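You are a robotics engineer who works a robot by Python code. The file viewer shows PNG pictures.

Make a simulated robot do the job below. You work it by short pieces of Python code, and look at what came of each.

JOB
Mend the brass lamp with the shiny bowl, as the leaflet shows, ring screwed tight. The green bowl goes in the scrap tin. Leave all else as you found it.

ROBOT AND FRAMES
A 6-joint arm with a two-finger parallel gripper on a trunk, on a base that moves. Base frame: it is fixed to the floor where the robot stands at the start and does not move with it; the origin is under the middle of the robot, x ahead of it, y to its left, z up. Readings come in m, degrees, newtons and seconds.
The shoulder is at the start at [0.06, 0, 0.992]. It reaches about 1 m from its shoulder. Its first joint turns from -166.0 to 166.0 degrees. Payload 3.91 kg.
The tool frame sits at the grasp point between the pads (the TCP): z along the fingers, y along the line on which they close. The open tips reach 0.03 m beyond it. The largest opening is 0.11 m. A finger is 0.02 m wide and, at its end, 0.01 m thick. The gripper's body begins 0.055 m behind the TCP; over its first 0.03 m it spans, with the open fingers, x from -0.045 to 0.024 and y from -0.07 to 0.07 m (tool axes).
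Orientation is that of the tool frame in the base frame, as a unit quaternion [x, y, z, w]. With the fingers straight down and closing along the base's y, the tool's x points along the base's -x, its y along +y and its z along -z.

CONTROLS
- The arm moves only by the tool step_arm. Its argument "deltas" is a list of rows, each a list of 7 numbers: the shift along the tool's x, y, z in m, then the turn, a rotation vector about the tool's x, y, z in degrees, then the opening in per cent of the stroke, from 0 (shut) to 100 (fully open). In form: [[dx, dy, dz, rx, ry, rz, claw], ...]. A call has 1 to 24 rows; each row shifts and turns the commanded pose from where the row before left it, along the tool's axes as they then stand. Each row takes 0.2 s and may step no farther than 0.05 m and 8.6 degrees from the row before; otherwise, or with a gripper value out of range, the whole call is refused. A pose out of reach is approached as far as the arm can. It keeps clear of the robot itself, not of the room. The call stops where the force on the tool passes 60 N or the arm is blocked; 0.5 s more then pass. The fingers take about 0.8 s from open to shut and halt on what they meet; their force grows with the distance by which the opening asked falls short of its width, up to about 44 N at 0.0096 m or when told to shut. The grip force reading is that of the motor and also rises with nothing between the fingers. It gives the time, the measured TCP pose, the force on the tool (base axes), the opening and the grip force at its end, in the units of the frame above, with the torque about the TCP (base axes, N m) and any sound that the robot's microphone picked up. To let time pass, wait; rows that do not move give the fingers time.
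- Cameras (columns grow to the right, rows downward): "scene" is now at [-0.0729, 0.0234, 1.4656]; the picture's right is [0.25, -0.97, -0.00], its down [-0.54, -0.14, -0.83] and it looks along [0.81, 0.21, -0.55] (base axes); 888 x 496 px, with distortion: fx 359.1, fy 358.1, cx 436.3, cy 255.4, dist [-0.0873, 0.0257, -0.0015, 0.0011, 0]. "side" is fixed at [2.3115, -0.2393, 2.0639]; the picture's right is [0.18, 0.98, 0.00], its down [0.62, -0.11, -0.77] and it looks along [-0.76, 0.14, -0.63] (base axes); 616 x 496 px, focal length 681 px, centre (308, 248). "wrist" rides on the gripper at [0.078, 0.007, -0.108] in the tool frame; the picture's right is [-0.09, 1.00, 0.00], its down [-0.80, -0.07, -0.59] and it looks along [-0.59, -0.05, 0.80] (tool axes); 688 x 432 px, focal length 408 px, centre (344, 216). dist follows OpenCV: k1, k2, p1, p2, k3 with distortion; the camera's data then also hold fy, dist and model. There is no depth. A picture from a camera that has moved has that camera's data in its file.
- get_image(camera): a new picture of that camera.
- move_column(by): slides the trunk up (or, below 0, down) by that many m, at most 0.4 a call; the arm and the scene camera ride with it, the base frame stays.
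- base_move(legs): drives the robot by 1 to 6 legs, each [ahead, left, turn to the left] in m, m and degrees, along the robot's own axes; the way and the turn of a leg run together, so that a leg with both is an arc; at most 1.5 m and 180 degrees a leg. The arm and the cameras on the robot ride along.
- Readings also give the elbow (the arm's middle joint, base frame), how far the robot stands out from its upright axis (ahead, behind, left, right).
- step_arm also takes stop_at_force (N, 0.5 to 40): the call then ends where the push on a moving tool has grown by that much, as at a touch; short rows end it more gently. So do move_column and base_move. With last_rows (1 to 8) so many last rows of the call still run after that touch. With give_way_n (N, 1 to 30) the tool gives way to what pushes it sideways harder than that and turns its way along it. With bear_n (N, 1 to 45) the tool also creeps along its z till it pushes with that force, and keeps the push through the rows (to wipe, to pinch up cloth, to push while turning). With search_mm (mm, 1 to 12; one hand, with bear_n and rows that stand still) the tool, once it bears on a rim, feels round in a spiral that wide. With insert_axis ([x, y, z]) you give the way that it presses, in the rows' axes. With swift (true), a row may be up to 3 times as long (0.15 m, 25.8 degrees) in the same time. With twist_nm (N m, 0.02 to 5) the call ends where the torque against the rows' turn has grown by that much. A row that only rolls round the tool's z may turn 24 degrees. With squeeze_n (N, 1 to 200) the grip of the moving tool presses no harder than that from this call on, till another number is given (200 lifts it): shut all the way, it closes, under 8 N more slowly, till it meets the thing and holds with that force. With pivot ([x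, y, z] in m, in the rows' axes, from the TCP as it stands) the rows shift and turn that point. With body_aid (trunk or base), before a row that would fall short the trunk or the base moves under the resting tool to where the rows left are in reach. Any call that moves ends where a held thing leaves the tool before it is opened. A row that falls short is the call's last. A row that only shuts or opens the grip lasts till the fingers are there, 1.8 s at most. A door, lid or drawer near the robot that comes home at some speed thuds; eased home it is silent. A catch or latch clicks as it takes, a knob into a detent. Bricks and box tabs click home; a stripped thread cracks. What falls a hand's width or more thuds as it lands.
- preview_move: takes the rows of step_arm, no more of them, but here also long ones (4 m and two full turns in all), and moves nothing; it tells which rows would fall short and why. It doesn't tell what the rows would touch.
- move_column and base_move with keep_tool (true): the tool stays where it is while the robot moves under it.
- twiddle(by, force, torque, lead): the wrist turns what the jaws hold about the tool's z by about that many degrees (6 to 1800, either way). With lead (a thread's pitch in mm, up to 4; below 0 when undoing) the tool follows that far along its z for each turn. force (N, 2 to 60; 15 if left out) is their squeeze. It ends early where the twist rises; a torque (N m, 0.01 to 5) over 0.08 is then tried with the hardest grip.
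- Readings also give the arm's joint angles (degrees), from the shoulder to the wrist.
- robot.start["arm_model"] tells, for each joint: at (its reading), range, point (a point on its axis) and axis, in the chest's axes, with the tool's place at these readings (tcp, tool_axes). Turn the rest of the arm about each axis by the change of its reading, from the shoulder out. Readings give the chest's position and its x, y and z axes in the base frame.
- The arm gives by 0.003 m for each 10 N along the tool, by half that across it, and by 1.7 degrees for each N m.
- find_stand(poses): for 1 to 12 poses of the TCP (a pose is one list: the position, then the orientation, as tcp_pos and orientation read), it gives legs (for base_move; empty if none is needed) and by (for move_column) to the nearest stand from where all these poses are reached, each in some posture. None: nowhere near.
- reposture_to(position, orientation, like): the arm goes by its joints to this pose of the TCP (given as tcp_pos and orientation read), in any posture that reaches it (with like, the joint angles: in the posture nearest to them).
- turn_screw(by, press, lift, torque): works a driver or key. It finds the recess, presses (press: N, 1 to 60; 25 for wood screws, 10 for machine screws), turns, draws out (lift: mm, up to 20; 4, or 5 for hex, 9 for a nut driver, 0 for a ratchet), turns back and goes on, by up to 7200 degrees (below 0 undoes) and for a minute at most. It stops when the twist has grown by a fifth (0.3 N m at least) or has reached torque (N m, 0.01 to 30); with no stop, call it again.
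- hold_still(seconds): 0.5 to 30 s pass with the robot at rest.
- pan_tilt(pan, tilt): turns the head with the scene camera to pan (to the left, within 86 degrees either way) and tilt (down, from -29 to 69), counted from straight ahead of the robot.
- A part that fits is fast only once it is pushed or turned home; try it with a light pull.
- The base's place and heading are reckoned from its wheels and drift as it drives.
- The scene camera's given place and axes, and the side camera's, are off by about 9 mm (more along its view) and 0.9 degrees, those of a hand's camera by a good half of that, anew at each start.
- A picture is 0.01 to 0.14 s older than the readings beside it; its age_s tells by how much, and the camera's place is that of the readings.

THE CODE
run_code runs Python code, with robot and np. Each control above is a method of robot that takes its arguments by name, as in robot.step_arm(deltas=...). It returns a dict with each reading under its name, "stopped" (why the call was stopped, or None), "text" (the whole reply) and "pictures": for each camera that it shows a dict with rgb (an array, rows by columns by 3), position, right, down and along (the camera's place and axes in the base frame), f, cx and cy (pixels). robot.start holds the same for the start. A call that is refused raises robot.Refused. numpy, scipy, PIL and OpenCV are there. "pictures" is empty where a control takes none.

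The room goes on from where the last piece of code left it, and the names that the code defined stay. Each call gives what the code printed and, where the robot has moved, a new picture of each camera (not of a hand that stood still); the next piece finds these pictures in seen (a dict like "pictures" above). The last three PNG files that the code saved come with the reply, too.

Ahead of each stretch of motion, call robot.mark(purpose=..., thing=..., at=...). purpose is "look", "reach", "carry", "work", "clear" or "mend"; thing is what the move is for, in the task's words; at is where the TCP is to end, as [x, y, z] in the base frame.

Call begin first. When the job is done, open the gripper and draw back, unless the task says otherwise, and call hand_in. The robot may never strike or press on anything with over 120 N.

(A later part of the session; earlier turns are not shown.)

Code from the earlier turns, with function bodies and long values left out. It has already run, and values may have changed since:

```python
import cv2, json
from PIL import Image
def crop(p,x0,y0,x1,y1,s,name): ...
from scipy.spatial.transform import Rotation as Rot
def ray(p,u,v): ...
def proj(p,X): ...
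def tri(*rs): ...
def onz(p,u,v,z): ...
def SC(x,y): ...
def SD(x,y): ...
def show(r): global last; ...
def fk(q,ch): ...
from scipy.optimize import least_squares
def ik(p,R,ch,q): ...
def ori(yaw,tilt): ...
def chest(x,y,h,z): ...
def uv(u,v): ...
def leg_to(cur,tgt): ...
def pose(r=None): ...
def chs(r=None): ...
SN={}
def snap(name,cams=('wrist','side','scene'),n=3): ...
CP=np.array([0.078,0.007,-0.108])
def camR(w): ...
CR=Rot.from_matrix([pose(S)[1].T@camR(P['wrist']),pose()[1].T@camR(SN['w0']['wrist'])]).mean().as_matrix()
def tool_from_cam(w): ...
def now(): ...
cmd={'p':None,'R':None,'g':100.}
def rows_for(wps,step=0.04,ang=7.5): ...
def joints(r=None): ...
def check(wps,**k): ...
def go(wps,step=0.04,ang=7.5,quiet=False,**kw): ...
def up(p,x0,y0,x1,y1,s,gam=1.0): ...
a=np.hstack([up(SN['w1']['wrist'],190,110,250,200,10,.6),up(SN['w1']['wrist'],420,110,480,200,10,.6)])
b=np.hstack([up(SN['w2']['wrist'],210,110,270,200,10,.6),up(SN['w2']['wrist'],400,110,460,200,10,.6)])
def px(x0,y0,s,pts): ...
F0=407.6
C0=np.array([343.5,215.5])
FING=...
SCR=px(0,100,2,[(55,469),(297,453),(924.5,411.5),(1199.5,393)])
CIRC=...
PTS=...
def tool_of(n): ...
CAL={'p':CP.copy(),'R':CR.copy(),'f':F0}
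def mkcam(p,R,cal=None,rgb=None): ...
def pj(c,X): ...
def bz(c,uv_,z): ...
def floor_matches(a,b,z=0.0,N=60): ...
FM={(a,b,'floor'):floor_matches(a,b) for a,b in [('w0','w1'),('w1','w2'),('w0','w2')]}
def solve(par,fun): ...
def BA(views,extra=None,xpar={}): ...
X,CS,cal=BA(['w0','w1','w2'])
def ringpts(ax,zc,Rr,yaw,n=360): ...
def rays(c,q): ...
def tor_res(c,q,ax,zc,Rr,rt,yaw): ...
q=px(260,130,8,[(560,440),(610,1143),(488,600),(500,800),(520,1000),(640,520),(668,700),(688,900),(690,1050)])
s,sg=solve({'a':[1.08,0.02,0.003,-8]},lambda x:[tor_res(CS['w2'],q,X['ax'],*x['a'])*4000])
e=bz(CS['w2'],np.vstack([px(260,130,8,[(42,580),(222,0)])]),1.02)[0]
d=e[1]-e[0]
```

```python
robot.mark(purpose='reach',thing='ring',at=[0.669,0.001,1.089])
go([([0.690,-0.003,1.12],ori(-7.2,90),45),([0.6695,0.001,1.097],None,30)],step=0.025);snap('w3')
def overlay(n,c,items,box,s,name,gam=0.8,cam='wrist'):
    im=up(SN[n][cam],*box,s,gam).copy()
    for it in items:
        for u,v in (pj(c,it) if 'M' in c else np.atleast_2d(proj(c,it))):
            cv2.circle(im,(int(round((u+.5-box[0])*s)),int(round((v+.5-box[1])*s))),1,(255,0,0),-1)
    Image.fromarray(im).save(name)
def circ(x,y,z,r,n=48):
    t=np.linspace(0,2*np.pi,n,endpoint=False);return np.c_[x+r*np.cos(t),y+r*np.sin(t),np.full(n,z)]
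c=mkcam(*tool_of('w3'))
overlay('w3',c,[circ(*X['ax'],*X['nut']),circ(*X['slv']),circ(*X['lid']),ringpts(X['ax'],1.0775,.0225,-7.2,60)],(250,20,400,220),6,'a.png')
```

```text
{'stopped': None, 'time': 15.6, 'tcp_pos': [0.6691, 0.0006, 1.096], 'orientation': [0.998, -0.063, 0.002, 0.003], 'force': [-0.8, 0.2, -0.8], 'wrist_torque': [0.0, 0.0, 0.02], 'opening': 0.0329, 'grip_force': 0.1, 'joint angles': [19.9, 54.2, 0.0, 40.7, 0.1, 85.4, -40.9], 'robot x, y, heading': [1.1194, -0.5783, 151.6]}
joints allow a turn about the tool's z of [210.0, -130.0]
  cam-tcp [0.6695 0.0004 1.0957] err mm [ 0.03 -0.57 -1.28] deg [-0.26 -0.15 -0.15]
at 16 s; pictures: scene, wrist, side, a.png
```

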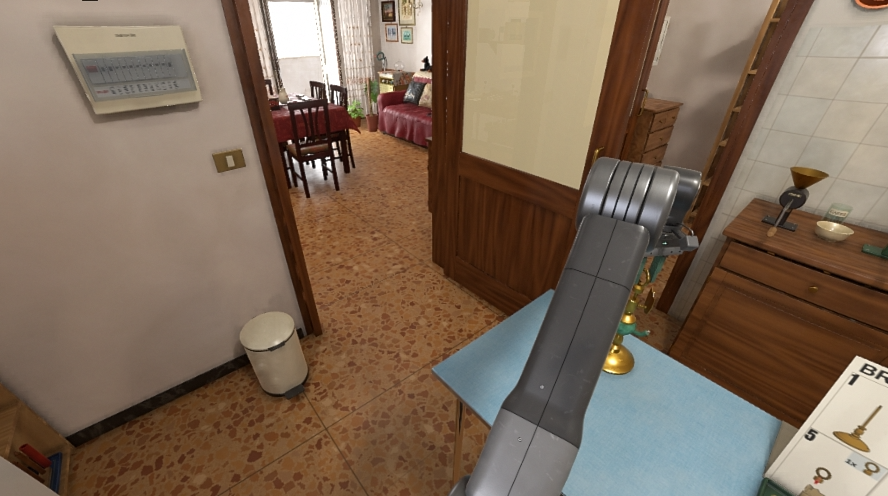

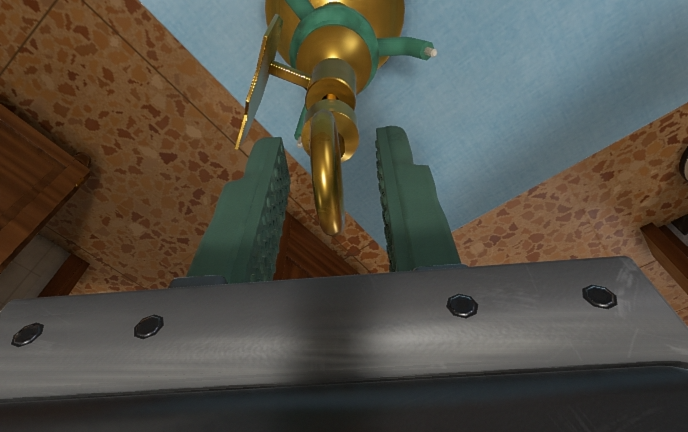

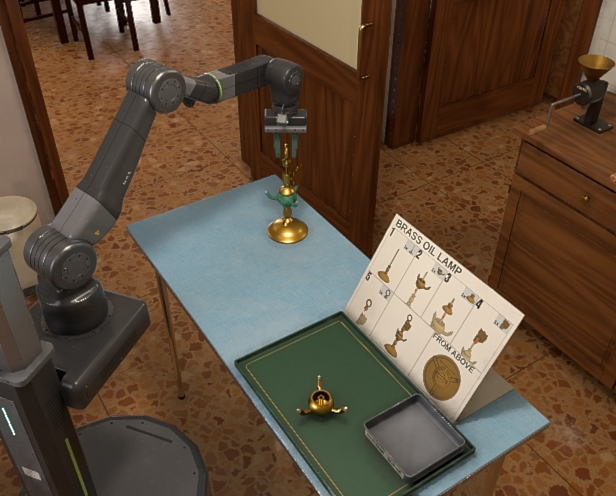

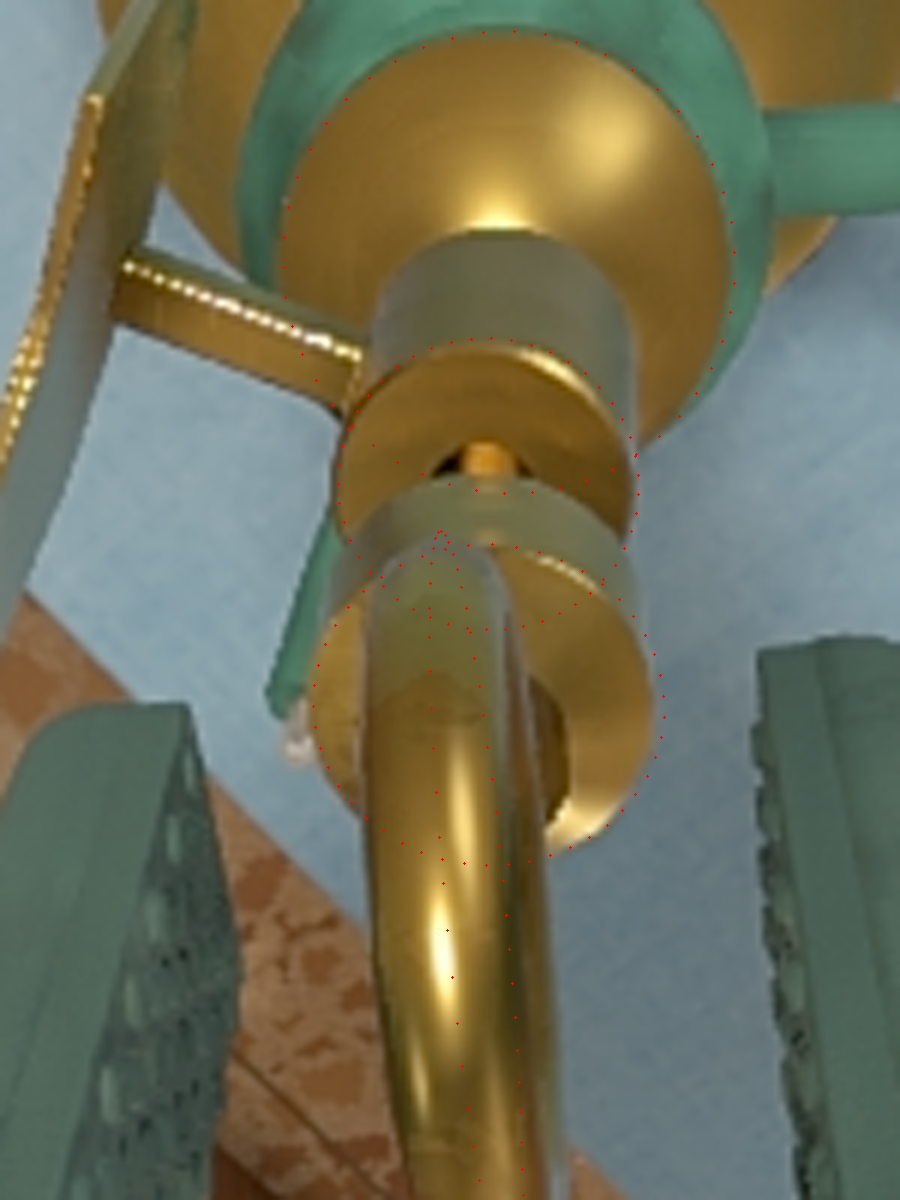

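```python
go([([0.6691,0.0017,1.0895],None,16)]);snap('w4')
def grip(g,sq=None,still=3):
    kw={} if sq is None else {'squeeze_n':sq}
    r=robot.step_arm(deltas=[[0,0,0,0,0,0,g]]*still,**kw);cmd['g']=float(g);show(r);return r
r=grip(0,20);snap('w5');print(r['text']);print(tool_of('w4')[0],tool_of('w5')[0])
Image.fromarray(np.hstack([up(SN[n]['wrist'],270,0,440,240,4,.8) for n in ['w4','w5']])).save('a.png')
```

```text
{'stopped': None, 'time': 16.3, 'tcp_pos': [0.6703, -0.0002, 1.0892], 'orientation': [0.998, -0.063, 0.0, 0.0], 'force': [-0.4, 0.1, 0.2], 'wrist_torque': [0.02, 0.0, 0.01], 'opening': 0.018, 'grip_force': 0.2, 'joint angles': [19.9, 54.3, 0.0, 41.7, 0.1, 84.0, -40.9], 'robot x, y, heading': [1.1194, -0.5783, 151.6]}
joints allow a turn about the tool's z of [210.0, -130.0]
  cam-tcp [0.6703 0.0001 1.0894] err mm [ 1.23 -1.55 -0.07] deg [-0.07  0.11 -0.19]
{'stopped': None, 'time': 17.7, 'tcp_pos': [0.6707, 0.0003, 1.089], 'orientation': [0.998, -0.064, 0.001, 0.0], 'force': [-0.6, 2.3, -0.5], 'wrist_torque': [0.15, 0.03, 0.0], 'opening': 0.0077, 'grip_force': 17.6, 'joint angles': [20.0, 54.3, 0.0, 41.7, 0.0, 84.0, -40.8], 'robot x, y, heading': [1.1194, -0.5783, 151.6]}
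mean force [-0.02, 1.14, 0.09]
joints allow a turn about the tool's z of [210.0, -130.0]
time: 17.7
tcp_pos: [0.6707, 0.0003, 1.089]
orientation: [0.998, -0.064, 0.001, 0.0]
force: [-0.6, 2.3, -0.5]
mean force: [-0.02, 1.14, 0.09]
wrist_torque: [0.15, 0.03, 0.0]
opening: 0.0077
grip_force: 17.6
joint angles: [20.0, 54.3, 0.0, 41.7, 0.0, 84.0, -40.8]
elbow: [0.861, -0.3098, 1.3811]
joints allow a turn about the tool's z of: [210.0, -130.0]
trunk travel left (down, up): [-0.507, 0.033]
robot x, y, heading: [1.1194, -0.5783, 151.6]
stands out: [0.738, 0.28, 0.28, 0.353]
chest position: [1.121, -0.5731, 1.0913]
chest axes: [[-0.8806, 0.4738, -0.0019], [-0.4738, -0.8806, 0.0011], [-0.0011, 0.0019, 1.0]]
head pan, tilt: [14.3, 33.5]
[ 0.6703 -0.      1.0893] [0.6707 0.0005 1.0891]
at 18 s; pictures: scene, wrist, side, a.png
```

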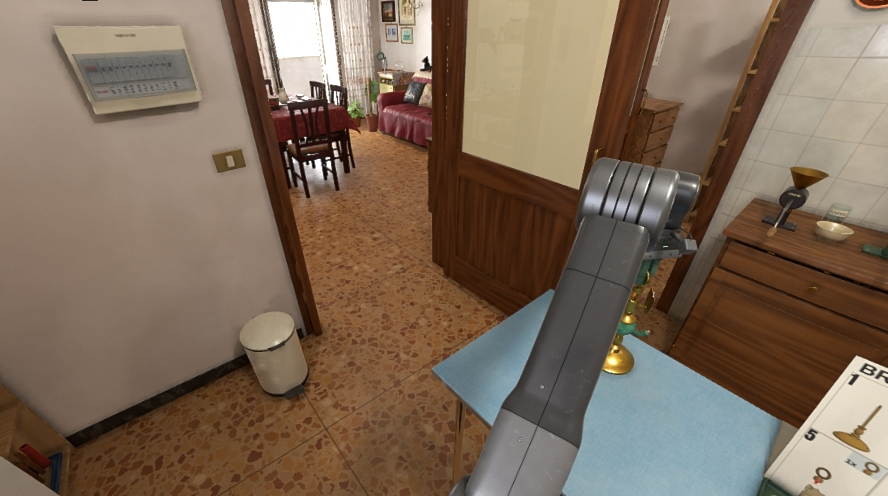

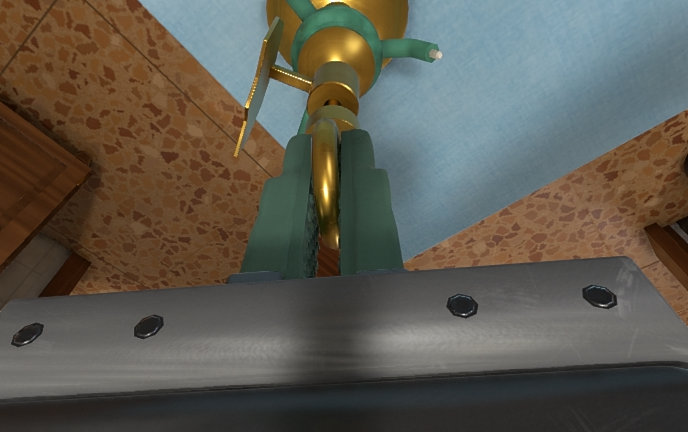

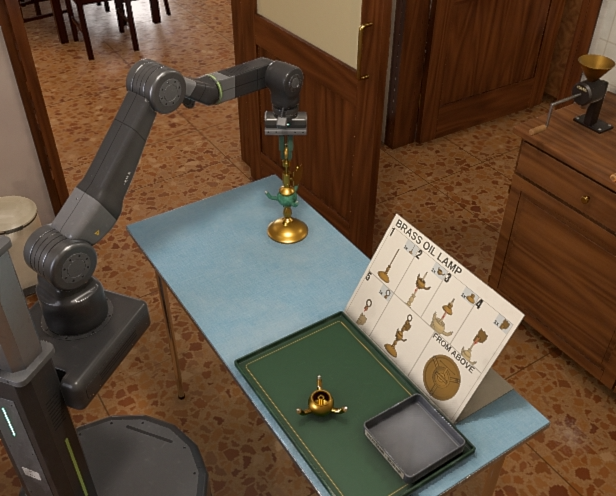

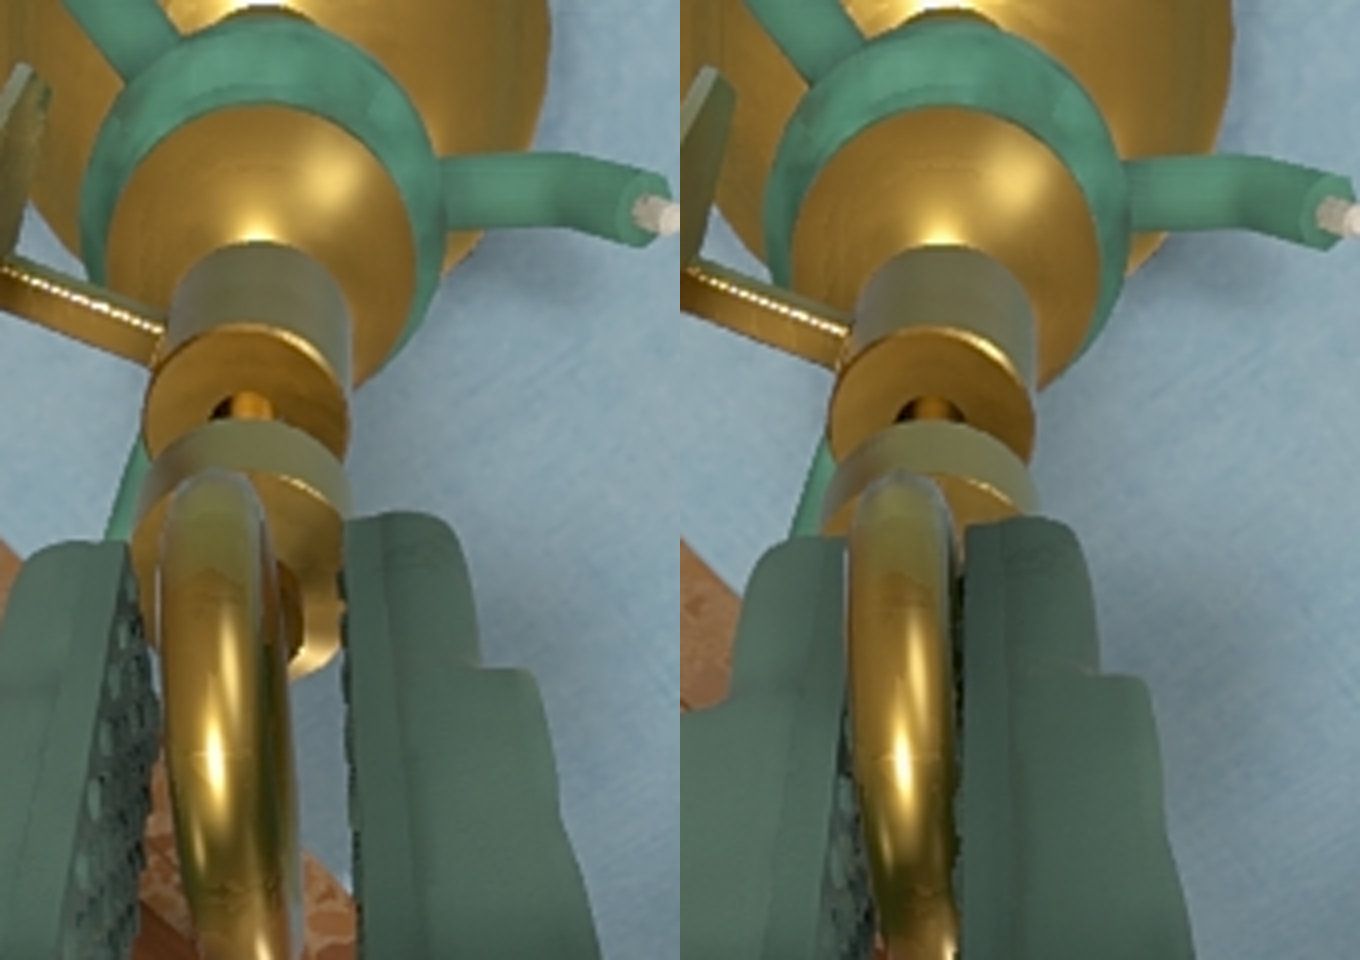

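```python
from scipy.ndimage import map_coordinates, gaussian_filter
CIRC[('w3','lid')]=px(250,20,6,[(510,30),(276,260),(730,250),(345,98),(660,100),(690,400)])
CIRC[('w3','slv')]=px(250,20,6,[(490,343),(335,490),(634,490),(380,382),(590,388)])
CIRC[('w3','nut')]=px(250,20,6,[(308,710),(657,700),(600,590),(355,598),(610,820),(345,800)])
CIRC[('w3','nutb')]=px(250,20,6,[(485,474),(380,515),(590,515)])
PTS['wk3']['w3']=px(250,20,6,(300,745))[0]
CIRC[('w4','lid')]=px(270,0,4,[(260,102),(104,260),(417,260),(150,150),(370,150),(385,360)])
CIRC[('w4','slv')]=px(270,0,4,[(248,326),(143,425),(350,430),(175,354),(320,357)])
CIRC[('w4','nutb')]=px(270,0,4,[(245,419),(175,447),(315,447)])
CIRC[('w4','nut')]=px(270,0,4,[(300,485),(335,515),(140,520)])
for a,b in [('w2','w3'),('w3','w4'),('w1','w3')]:
    FM[(a,b,'floor')]=floor_matches(a,b);FM[(a,b,'table')]=floor_matches(a,b,0.80)
RG_={'w2':px(260,130,8,[(560,440),(610,1143),(488,600),(500,800),(520,1000),(668,700),(688,900),(690,1050)]),
'w3':px(250,20,6,[(435,537),(362,720),(368,900),(395,1100),(540,800),(558,1000),(568,1180)])}
X,CS,cal=BA(['w0','w1','w2','w3','w4'],lambda x,cs:[tor_res(cs[n],q,x['ax'],*x['ring'])*3000 for n,q in RG_.items()],{'ring':[1.0775,.0185,.004,-7]});CAL.update(cal)
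def tool_ba(c):
    R=c['M']@CAL['R'].T;return c['position']-R@CAL['p'],R
p,R=tool_ba(CS['w4']);print(p,R.T@(np.r_[X['ax'],1.05]-p),R[:,2])
```

```text
rms 19.275692270309648 866
cp [ 0.0723  0.0113 -0.107 ] +- [0.0006 0.0003 0.001 ]
cr [-0.0018 -0.0036  0.0091] +- [0.0029 0.0015 0.001 ]
f [406.7834] +- [0.9477]
fing [0.0095 0.03   0.001 ] +- [0.0001 0.0007 0.0002]
scr [ 0.0227 -0.0652  0.0451  0.0247] +- [0.0007 0.001  0.0006 0.0004]
floor [-0.0007] +- [0.0068]
table [0.8013] +- [0.0023]
ax [0.6692 0.0008] +- [0.0008 0.0004]
foot [0.797  0.0629] +- [0.0032 0.0005]
nut [1.0489 0.0119] +- [0.0014 0.0001]
nutb [1.0358] +- [0.0015]
slvb [186.7088] +- [0.]
lid [0.6698 0.0002 0.9485 0.023 ] +- [0.0009 0.0005 0.0018 0.0001]
slv [0.6703 0.0011 1.0101 0.0122] +- [0.0008 0.0004 0.0016 0.0001]
wk1 [0.7255 0.0244 0.9439] +- [0.0008 0.0006 0.0024]
wk2 [ 0.6615 -0.0604  0.9434] +- [0.0011 0.0005 0.0023]
wk3 [0.6247 0.0354 0.9497] +- [0.0015 0.0008 0.0026]
ring [1.0747 0.0289 0.0009 1.6846] +- [0.0015 0.0007 0.0001 0.5098]
w0 [-0.0001  0.0003  0.0005  0.0011  0.0012 -0.0004] +- [0.0006 0.0006 0.0006 0.0018 0.0018 0.0018]
w1 [ 0.      0.0005  0.0014  0.0021 -0.0016  0.0005] +- [0.0005 0.0004 0.0006 0.001  0.001  0.001 ]
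w2 [-0.0004 -0.0005 -0.0007 -0.0009  0.0002  0.0003] +- [0.0003 0.0003 0.0004 0.001  0.001  0.001 ]
w3 [ 0.0009 -0.0006 -0.     -0.0017 -0.0005 -0.0008] +- [0.0004 0.0003 0.0004 0.001  0.001  0.001 ]
w4 [-0.0002  0.0002 -0.0009 -0.0011 -0.     -0.0006] +- [0.0004 0.0004 0.0004 0.001  0.001  0.001 ]
[0.6701 0.0002 1.0884] [-0.001  -0.0005  0.0384] [-0.001  -0.0016 -1.    ]
at 18 s; pictures: none, as the robot has not moved
```

```python
def fmres(CS,X):
    bad=[]
    for (a,b,k),(pa,pb) in FM.items():
        if len(pa)>=12 and a in CS and b in CS:
            e=np.sqrt(np.mean((pj(CS[b],bz(CS[a],pa,X[k][0])[0])-pb)**2));print(a,b,k,len(pa),round(e,2))
            if e>1: bad.append((a,b,k))
    return bad
for k in fmres(CS,X): del FM[k]
X,CS,cal=BA(['w0','w1','w2','w3','w4'],lambda x,cs:[(x['slvb']-.97)/.02,x['floor']/0.003]);CAL.update(cal)
p,R=tool_ba(CS['w4']);print(p,R.T@(np.r_[X['ax'],1.05]-p),R[:,2])
print(solve({'a':[1.0775,0.0185,0.004,-7]},lambda x:[tor_res(CS[n],q,X['ax'],*x['a'])*3000 for n,q in RG_.items()]+[(x['a']-[1.0775,0.0185,0.004,-7])/[.003,.002,.001,3]]))
```

```text
w1 w2 floor 43 0.09
w1 w2 table 33 0.15
w2 w3 floor 60 0.06
w2 w3 table 33 0.09
w3 w4 floor 60 0.06
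w3 w4 table 60 0.08
w1 w3 floor 41 0.09
rms 0.4124483038734823 853
cp [ 0.0739  0.0114 -0.1063] +- [0.0006 0.0003 0.001 ]
cr [-0.0123 -0.0033  0.0095] +- [0.0026 0.0015 0.0009]
f [407.5584] +- [0.8664]
fing [0.0096 0.0301 0.0009] +- [0.0001 0.0007 0.0002]
scr [ 0.0235 -0.0648  0.0454  0.0249] +- [0.0007 0.001  0.0006 0.0004]
floor [0.0012] +- [0.0028]
table [0.8008] +- [0.0014]
ax [0.6682 0.0011] +- [0.0007 0.0004]
foot [0.8025 0.062 ] +- [0.0025 0.0004]
nut [1.0487 0.012 ] +- [0.0012 0.0001]
nutb [1.0358] +- [0.0012]
slvb [0.9762] +- [0.0013]
lid [0.6678 0.0007 0.9482 0.0231] +- [0.0008 0.0004 0.0014 0.0001]
slv [0.669  0.0015 1.01   0.0122] +- [0.0007 0.0004 0.0013 0.0001]
wk1 [0.7245 0.0244 0.9461] +- [0.0008 0.0006 0.0019]
wk2 [ 0.6606 -0.0598  0.9456] +- [0.0011 0.0005 0.002 ]
wk3 [0.6227 0.036  0.9501] +- [0.0014 0.0007 0.0023]
w0 [0.     0.     0.     0.0001 0.0001 0.0002] +- [0.0006 0.0005 0.0006 0.0017 0.0017 0.0018]
w1 [ 0.0006  0.0004  0.0006  0.0015 -0.0009  0.0006] +- [0.0004 0.0004 0.0004 0.001  0.001  0.001 ]
w2 [-0.0003 -0.0004 -0.0007 -0.0004  0.0007  0.0002] +- [0.0003 0.0003 0.0004 0.0009 0.001  0.001 ]
w3 [ 0.0004 -0.0004  0.0004 -0.0011 -0.0001 -0.0008] +- [0.0004 0.0003 0.0004 0.0009 0.001  0.001 ]
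w4 [-0.0007  0.0004 -0.0005 -0.0004  0.0004 -0.0007] +- [0.0004 0.0003 0.0004 0.0009 0.001  0.001 ]
[0.6696 0.0004 1.0889] [-0.0014 -0.0006  0.0389] [-0.0014 -0.001  -1.    ]
rms 0.46770764117521063 19
({'a': array([ 1.0766,  0.0186,  0.004 , -7.4379])}, {'a': array([0.0003, 0.0003, 0.0002, 0.8255])})
at 18 s; pictures: none, as the robot has not moved
```

```python
def Rz(a): return Rot.from_euler('z',a,degrees=True).as_matrix()
def turn_wps(deg,piv,pitch=0.001,per=8.0,shift=(0,0,0),g=None):
    n=int(np.ceil(abs(deg)/per-1e-6));c=cmd['p']+cmd['R']@np.array(piv);w=[]
    for i in range(1,n+1):
        R=Rz(deg*i/n)@cmd['R'];w.append((c-R@np.array(piv)+[0,0,pitch*deg/360*i/n]+np.array(shift)*min(1,i/2),R,g))
    return w
def yaw_now(): x=pose()[1][:,0];return np.degrees(np.arctan2(x[1],x[0]))
robot.mark(purpose='work',thing='ring (unscrew)',at=[0.669,0.001,1.09])
r=go(turn_wps(24,[-0.0014,0,0],per=4,shift=(0,0.0006,0)),ang=8.5);snap('w6')
c=mkcam(*tool_of('w6'))
overlay('w6',c,[circ(*X['slv']),circ(*X['lid']),circ(*X['ax'],*X['foot'],120),circ(*X['wk2'],.002),circ(*X['wk1'],.002),circ(*X['wk3'],.002)],(200,0,480,220),4,'a.png')
```

```text
{'stopped': None, 'time': 19.3, 'tcp_pos': [0.6694, 0.0018, 1.0889], 'orientation': [0.989, 0.145, 0.001, 0.0], 'force': [3.6, 1.6, -1.0], 'wrist_torque': [0.01, 0.03, -0.1], 'opening': 0.0077, 'grip_force': 17.2, 'joint angles': [19.9, 54.5, 0.0, 41.4, -0.2, 84.1, -64.8], 'robot x, y, heading': [1.1195, -0.5783, 151.6]}
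joints allow a turn about the tool's z of [230.0, -100.0]
  cam-tcp [0.6694 0.0015 1.0889] err mm [ 0.36 -1.39 -0.62] deg [-0.04 -0.12 -0.09]
at 19 s; pictures: scene, wrist, side, a.png
```

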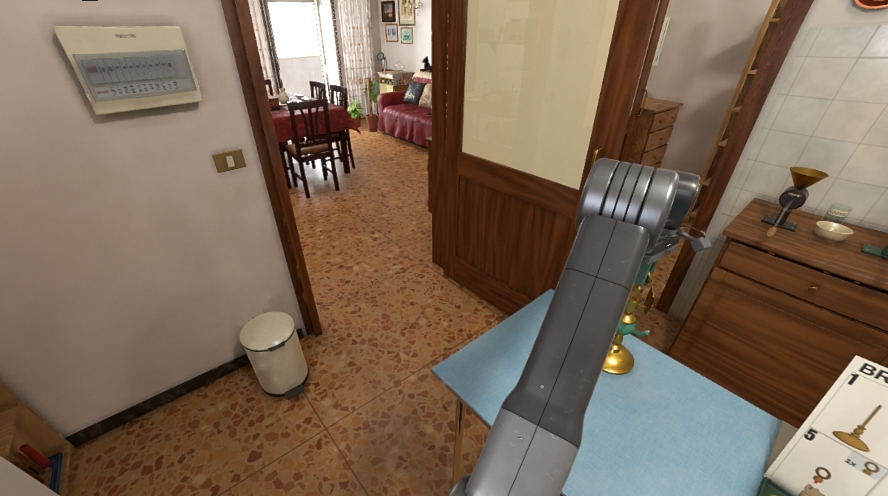

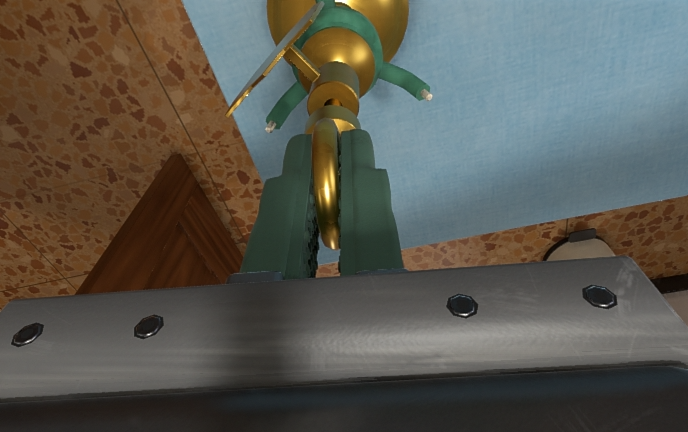

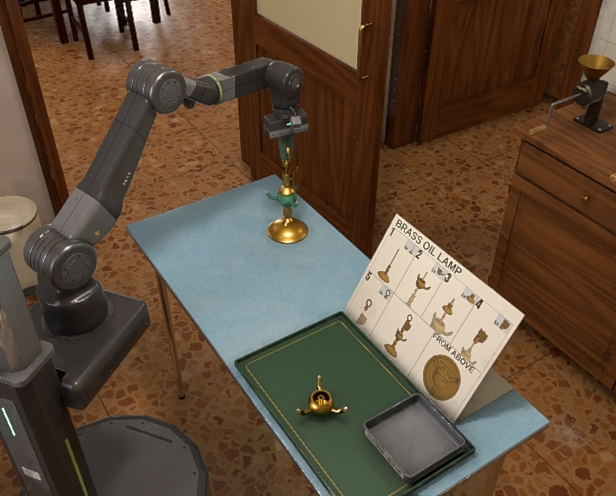

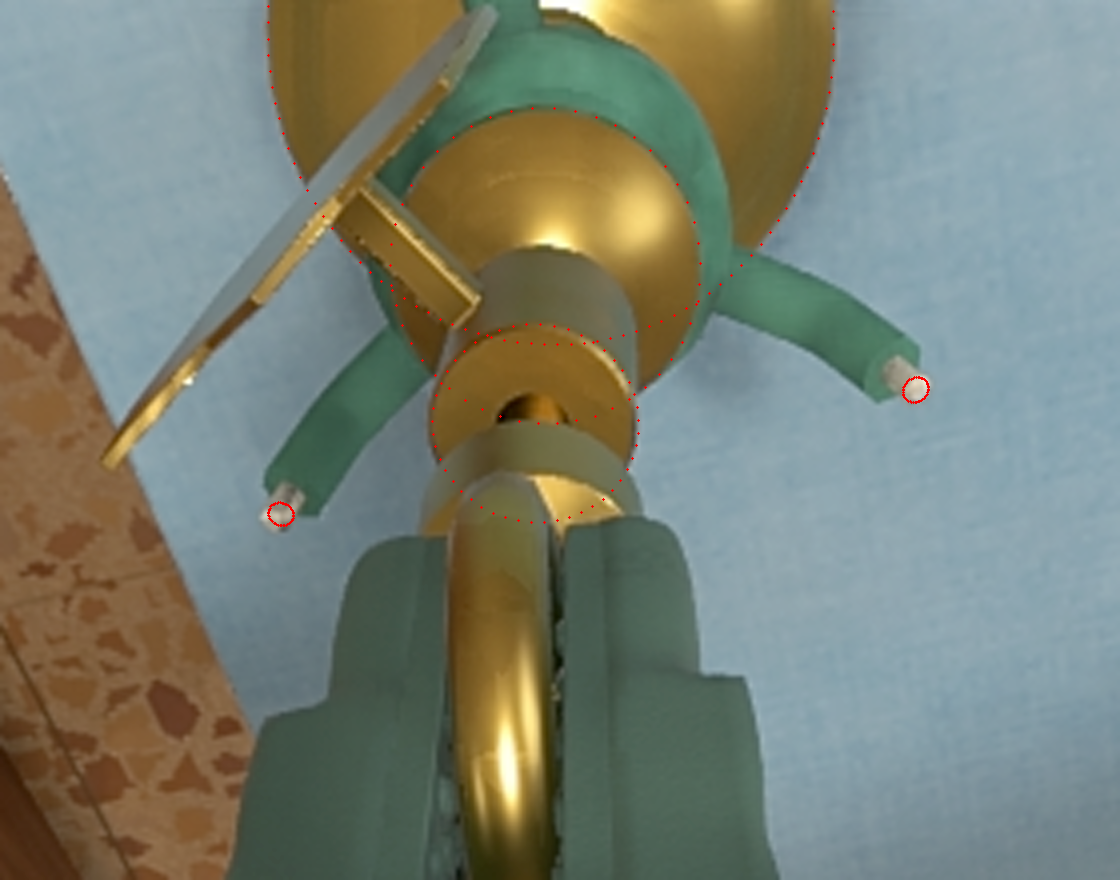

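```python
def still(w,n=3): return w+[(w[-1][0],None,None)]*n
r=go(still(turn_wps(96,[-0.0012,0,0],per=8,shift=(0.0005,0.0002,0.0002))),ang=8.5);snap('w7')
c=mkcam(*tool_of('w7'))
overlay('w7',c,[circ(*X['slv']),circ(*X['lid']),circ(*X['ax'],*X['foot'],120),circ(*X['wk2'],.002),circ(*X['wk1'],.002),circ(*X['wk3'],.002)],(200,0,480,220),4,'a.png')
```

```text
{'stopped': None, 'time': 22.3, 'tcp_pos': [0.6666, 0.0034, 1.0887], 'orientation': [0.55, 0.835, 0.001, 0.0], 'force': [-3.8, 1.8, 0.0], 'wrist_torque': [0.0, 0.01, 0.0], 'opening': 0.0077, 'grip_force': 17.4, 'joint angles': [20.0, 54.5, 0.0, 41.2, 0.0, 84.0, -161.3], 'robot x, y, heading': [1.1194, -0.5783, 151.6]}
mean force [-2.3, 1.09, 0.37]
joints allow a turn about the tool's z of [330.0, -10.0]
  cam-tcp [0.6685 0.0013 1.0899] err mm [ 0.58 -2.49 -0.17] deg [-0.02  0.15  0.26]
at 22 s; pictures: scene, wrist, side, a.png
```

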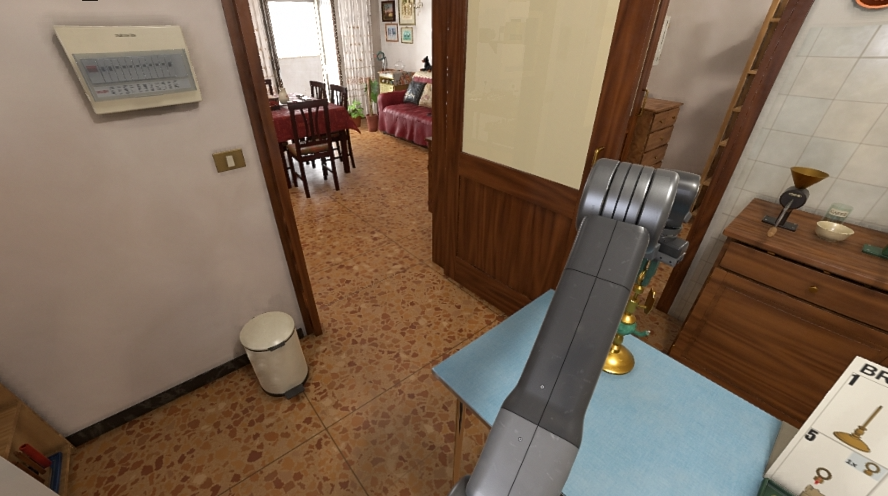

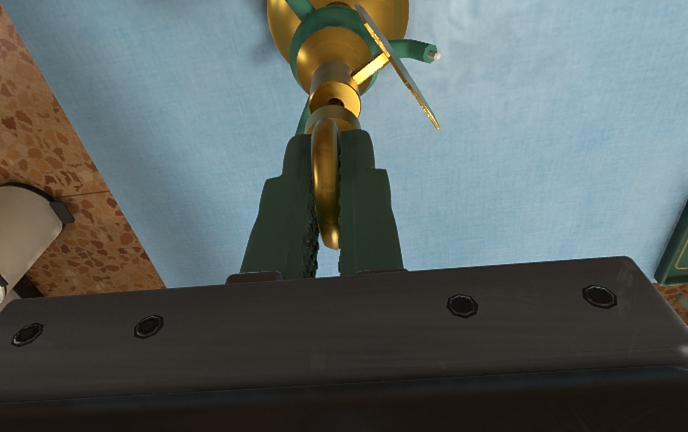

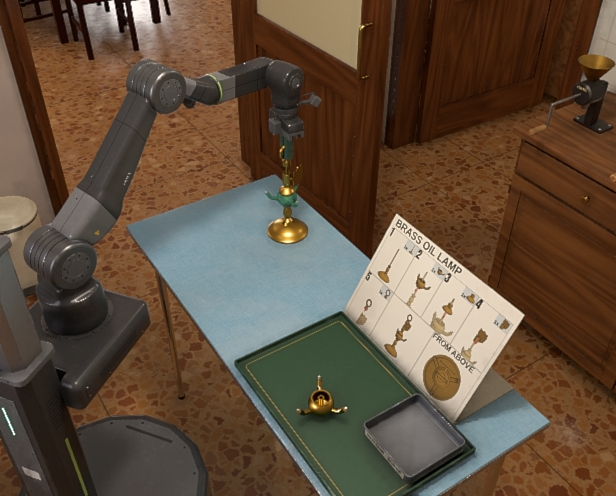

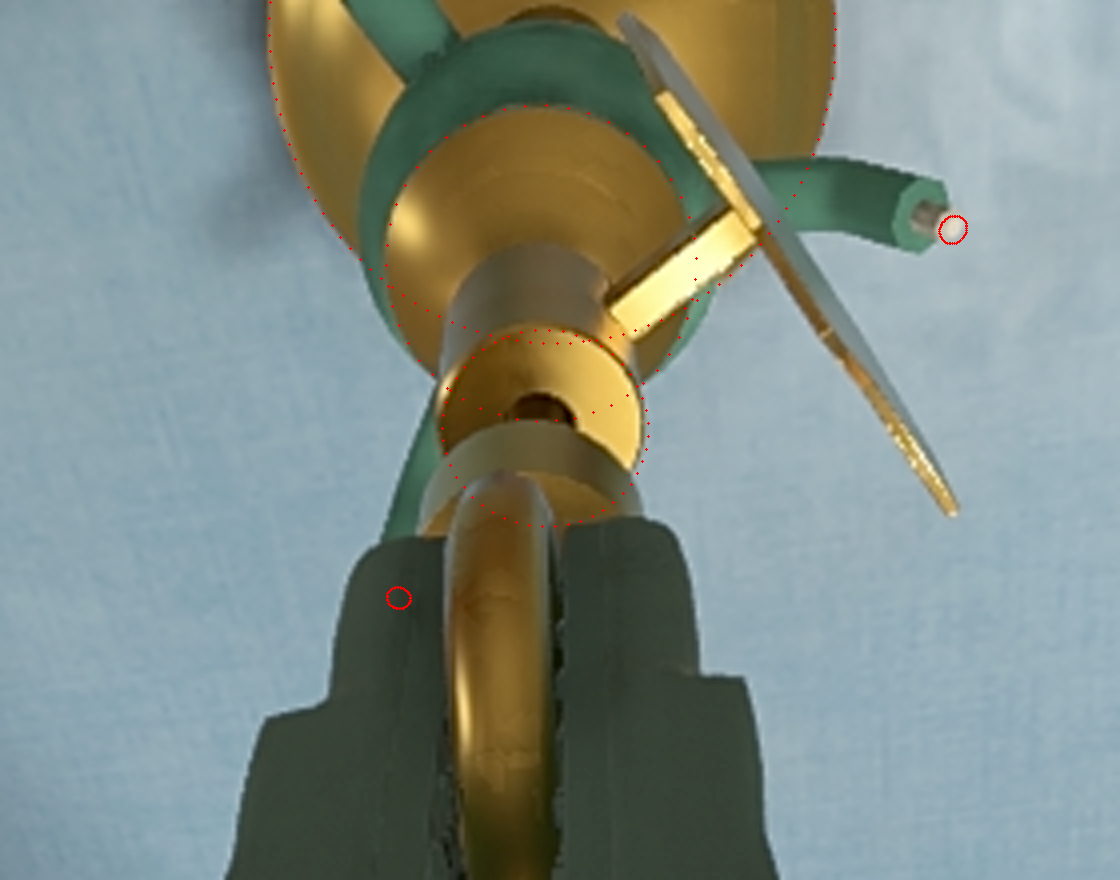

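```python
def raw(rows,**kw):
    p,R=cmd['p'].copy(),cmd['R'].copy()
    for w in rows:
        p=p+R@np.array(w[:3]);R=R@Rot.from_rotvec(np.radians(w[3:6])).as_matrix()
    r=robot.step_arm(deltas=[[float(x) for x in w] for w in rows],**kw);show(r)
    if r['stopped']: p,R=now()
    cmd.update(p=p,R=R,g=float(rows[-1][6]));return r
AXC=np.array([0.6682,0.0028]);undone=120
def unscrew(z):
    global undone
    d=cmd['R'].T@(np.r_[AXC,z]-cmd['p'])
    raw([[0,0,0,0,0,0,49],[*d,0,0,7.5,49]]+[[0,0,0,0,0,23,49]]*7+[[0,0,0,0,0,11.5,35],[0,0,0,0,0,0,0],[0,0,0,0,0,0,0]],squeeze_n=20)
    if last['stopped'] or not 0.006<last['opening']<0.0095: return None
    r=raw([[0,0,0,0,0,-22.5,0]]*8+[[0,0,-0.0015,0,0,0,0]]+[[0,0,0,0,0,0,0]]*3);undone+=180
    return r
r=unscrew(1.0895);snap('w8')
Image.fromarray(np.hstack([up(SN[n]['wrist'],270,0,440,240,4,.8) for n in ['w7','w8']])).save('a.png')
```

```text
{'stopped': None, 'time': 28.3, 'tcp_pos': [0.6682, 0.0003, 1.0877], 'orientation': [0.833, -0.554, 0.001, 0.003], 'force': [-0.7, -0.9, -0.2], 'wrist_torque': [0.06, 0.01, 0.01], 'opening': 0.0076, 'grip_force': 21.6, 'joint angles': [19.9, 54.6, 0.0, 41.3, 0.1, 84.3, 19.1], 'robot x, y, heading': [1.1194, -0.5783, 151.6]}
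mean force [-1.35, -0.81, 0.23]
joints allow a turn about the tool's z of [150.0, -190.0]
{'stopped': None, 'time': 30.8, 'tcp_pos': [0.6676, 0.0009, 1.0886], 'orientation': [0.554, 0.832, -0.001, -0.001], 'force': [-0.2, -0.6, -0.4], 'wrist_torque': [0.23, -0.01, 0.01], 'opening': 0.0077, 'grip_force': 21.7, 'joint angles': [19.9, 54.5, 0.0, 41.4, 0.0, 83.9, -160.9], 'robot x, y, heading': [1.1194, -0.5783, 151.6]}
mean force [-1.04, -0.45, 0.39]
joints allow a turn about the tool's z of [330.0, -10.0]
at 31 s; pictures: scene, wrist, side, a.png
```

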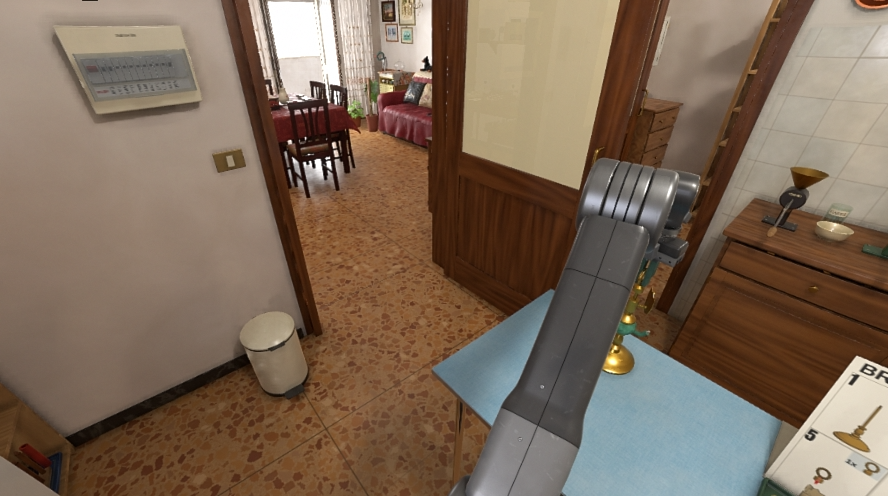

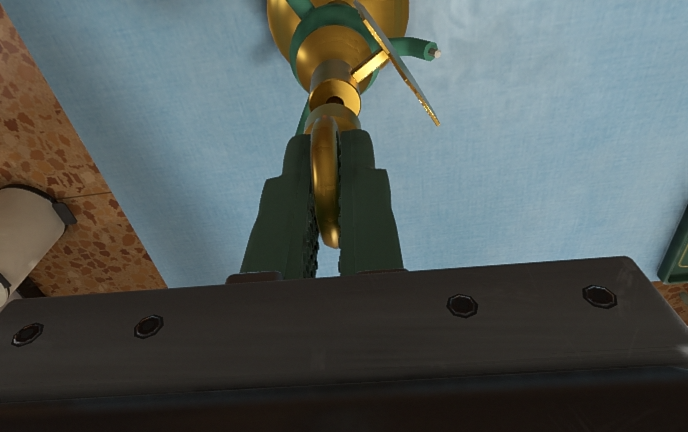

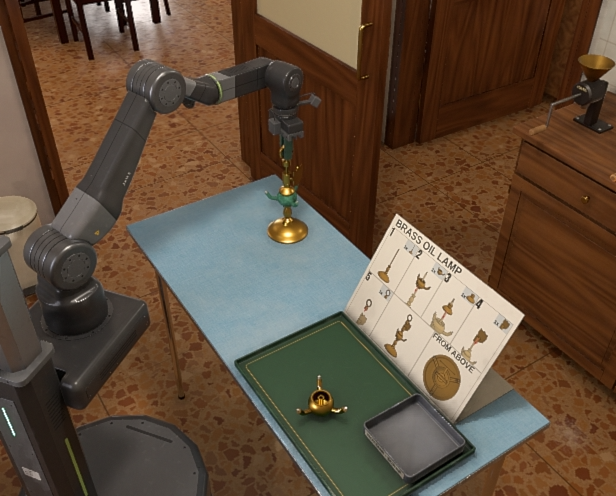

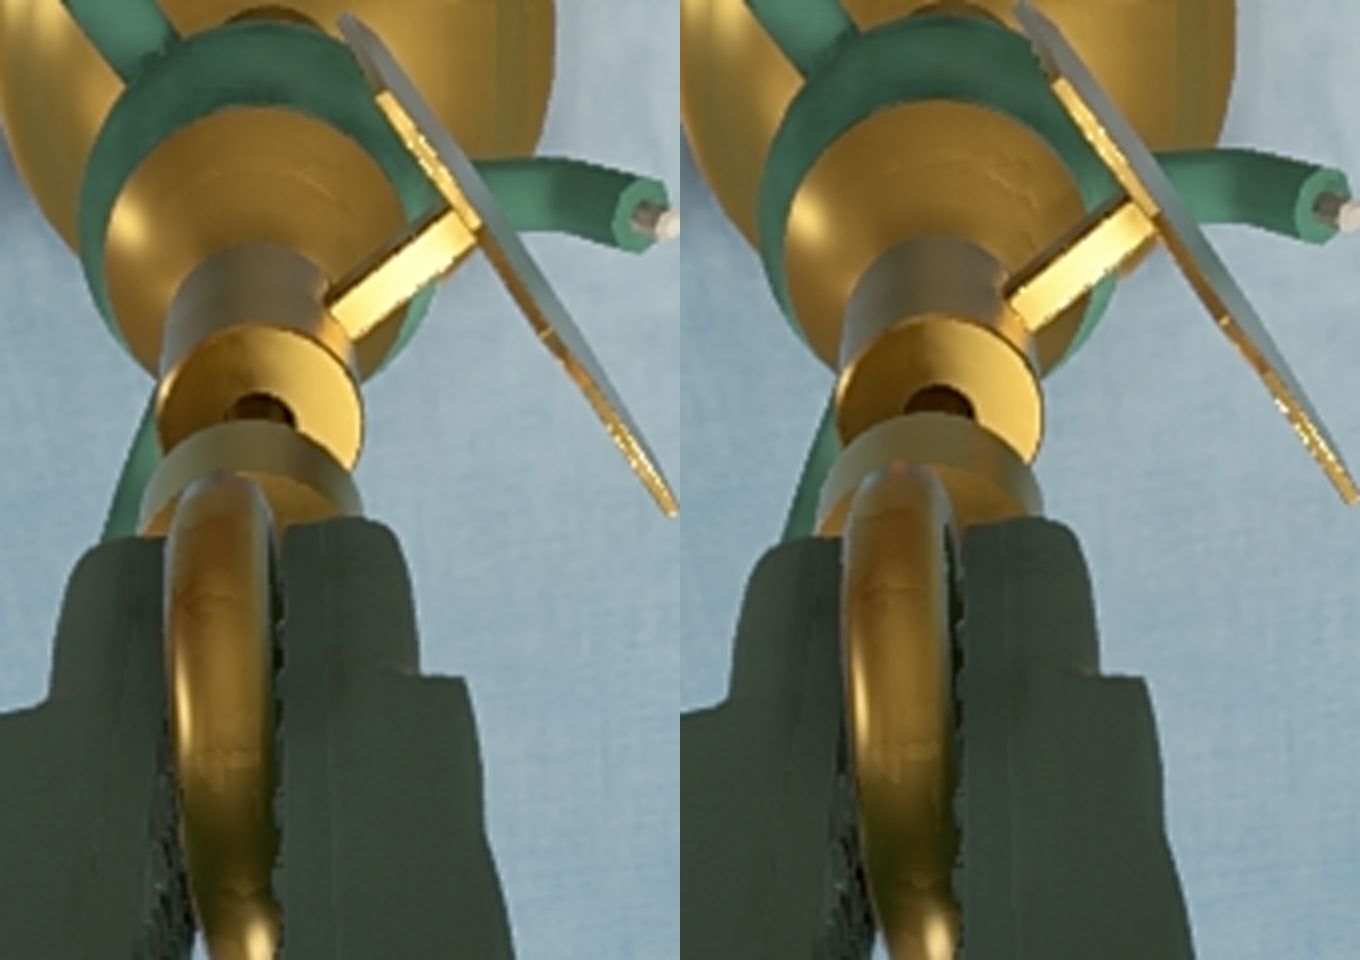

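```python
r=raw([[0,0,-0.002,0,0,0,0]]+[[0,0,0,0,0,0,0]]*3);snap('w9');print(tool_of('w8')[0],tool_of('w9')[0],cmd['p'])
Image.fromarray(np.hstack([up(SN[n]['wrist'],270,0,440,240,4,.8) for n in ['w8','w9']])).save('a.png')
```

```text
{'stopped': None, 'time': 31.7, 'tcp_pos': [0.6675, 0.0009, 1.0887], 'orientation': [0.555, 0.832, 0.0, -0.002], 'force': [0.9, -1.0, -8.1], 'wrist_torque': [0.23, 0.06, 0.0], 'opening': 0.0077, 'grip_force': 21.8, 'joint angles': [19.9, 54.3, 0.0, 41.6, 0.0, 83.8, -160.8], 'robot x, y, heading': [1.1194, -0.5783, 151.6]}
mean force [-0.44, -0.88, -7.21]
joints allow a turn about the tool's z of [330.0, -10.0]
[0.6682 0.0009 1.0888] [0.6681 0.0009 1.0889] [0.6682 0.0028 1.093 ]
at 32 s; pictures: scene, wrist, side, a.png
```

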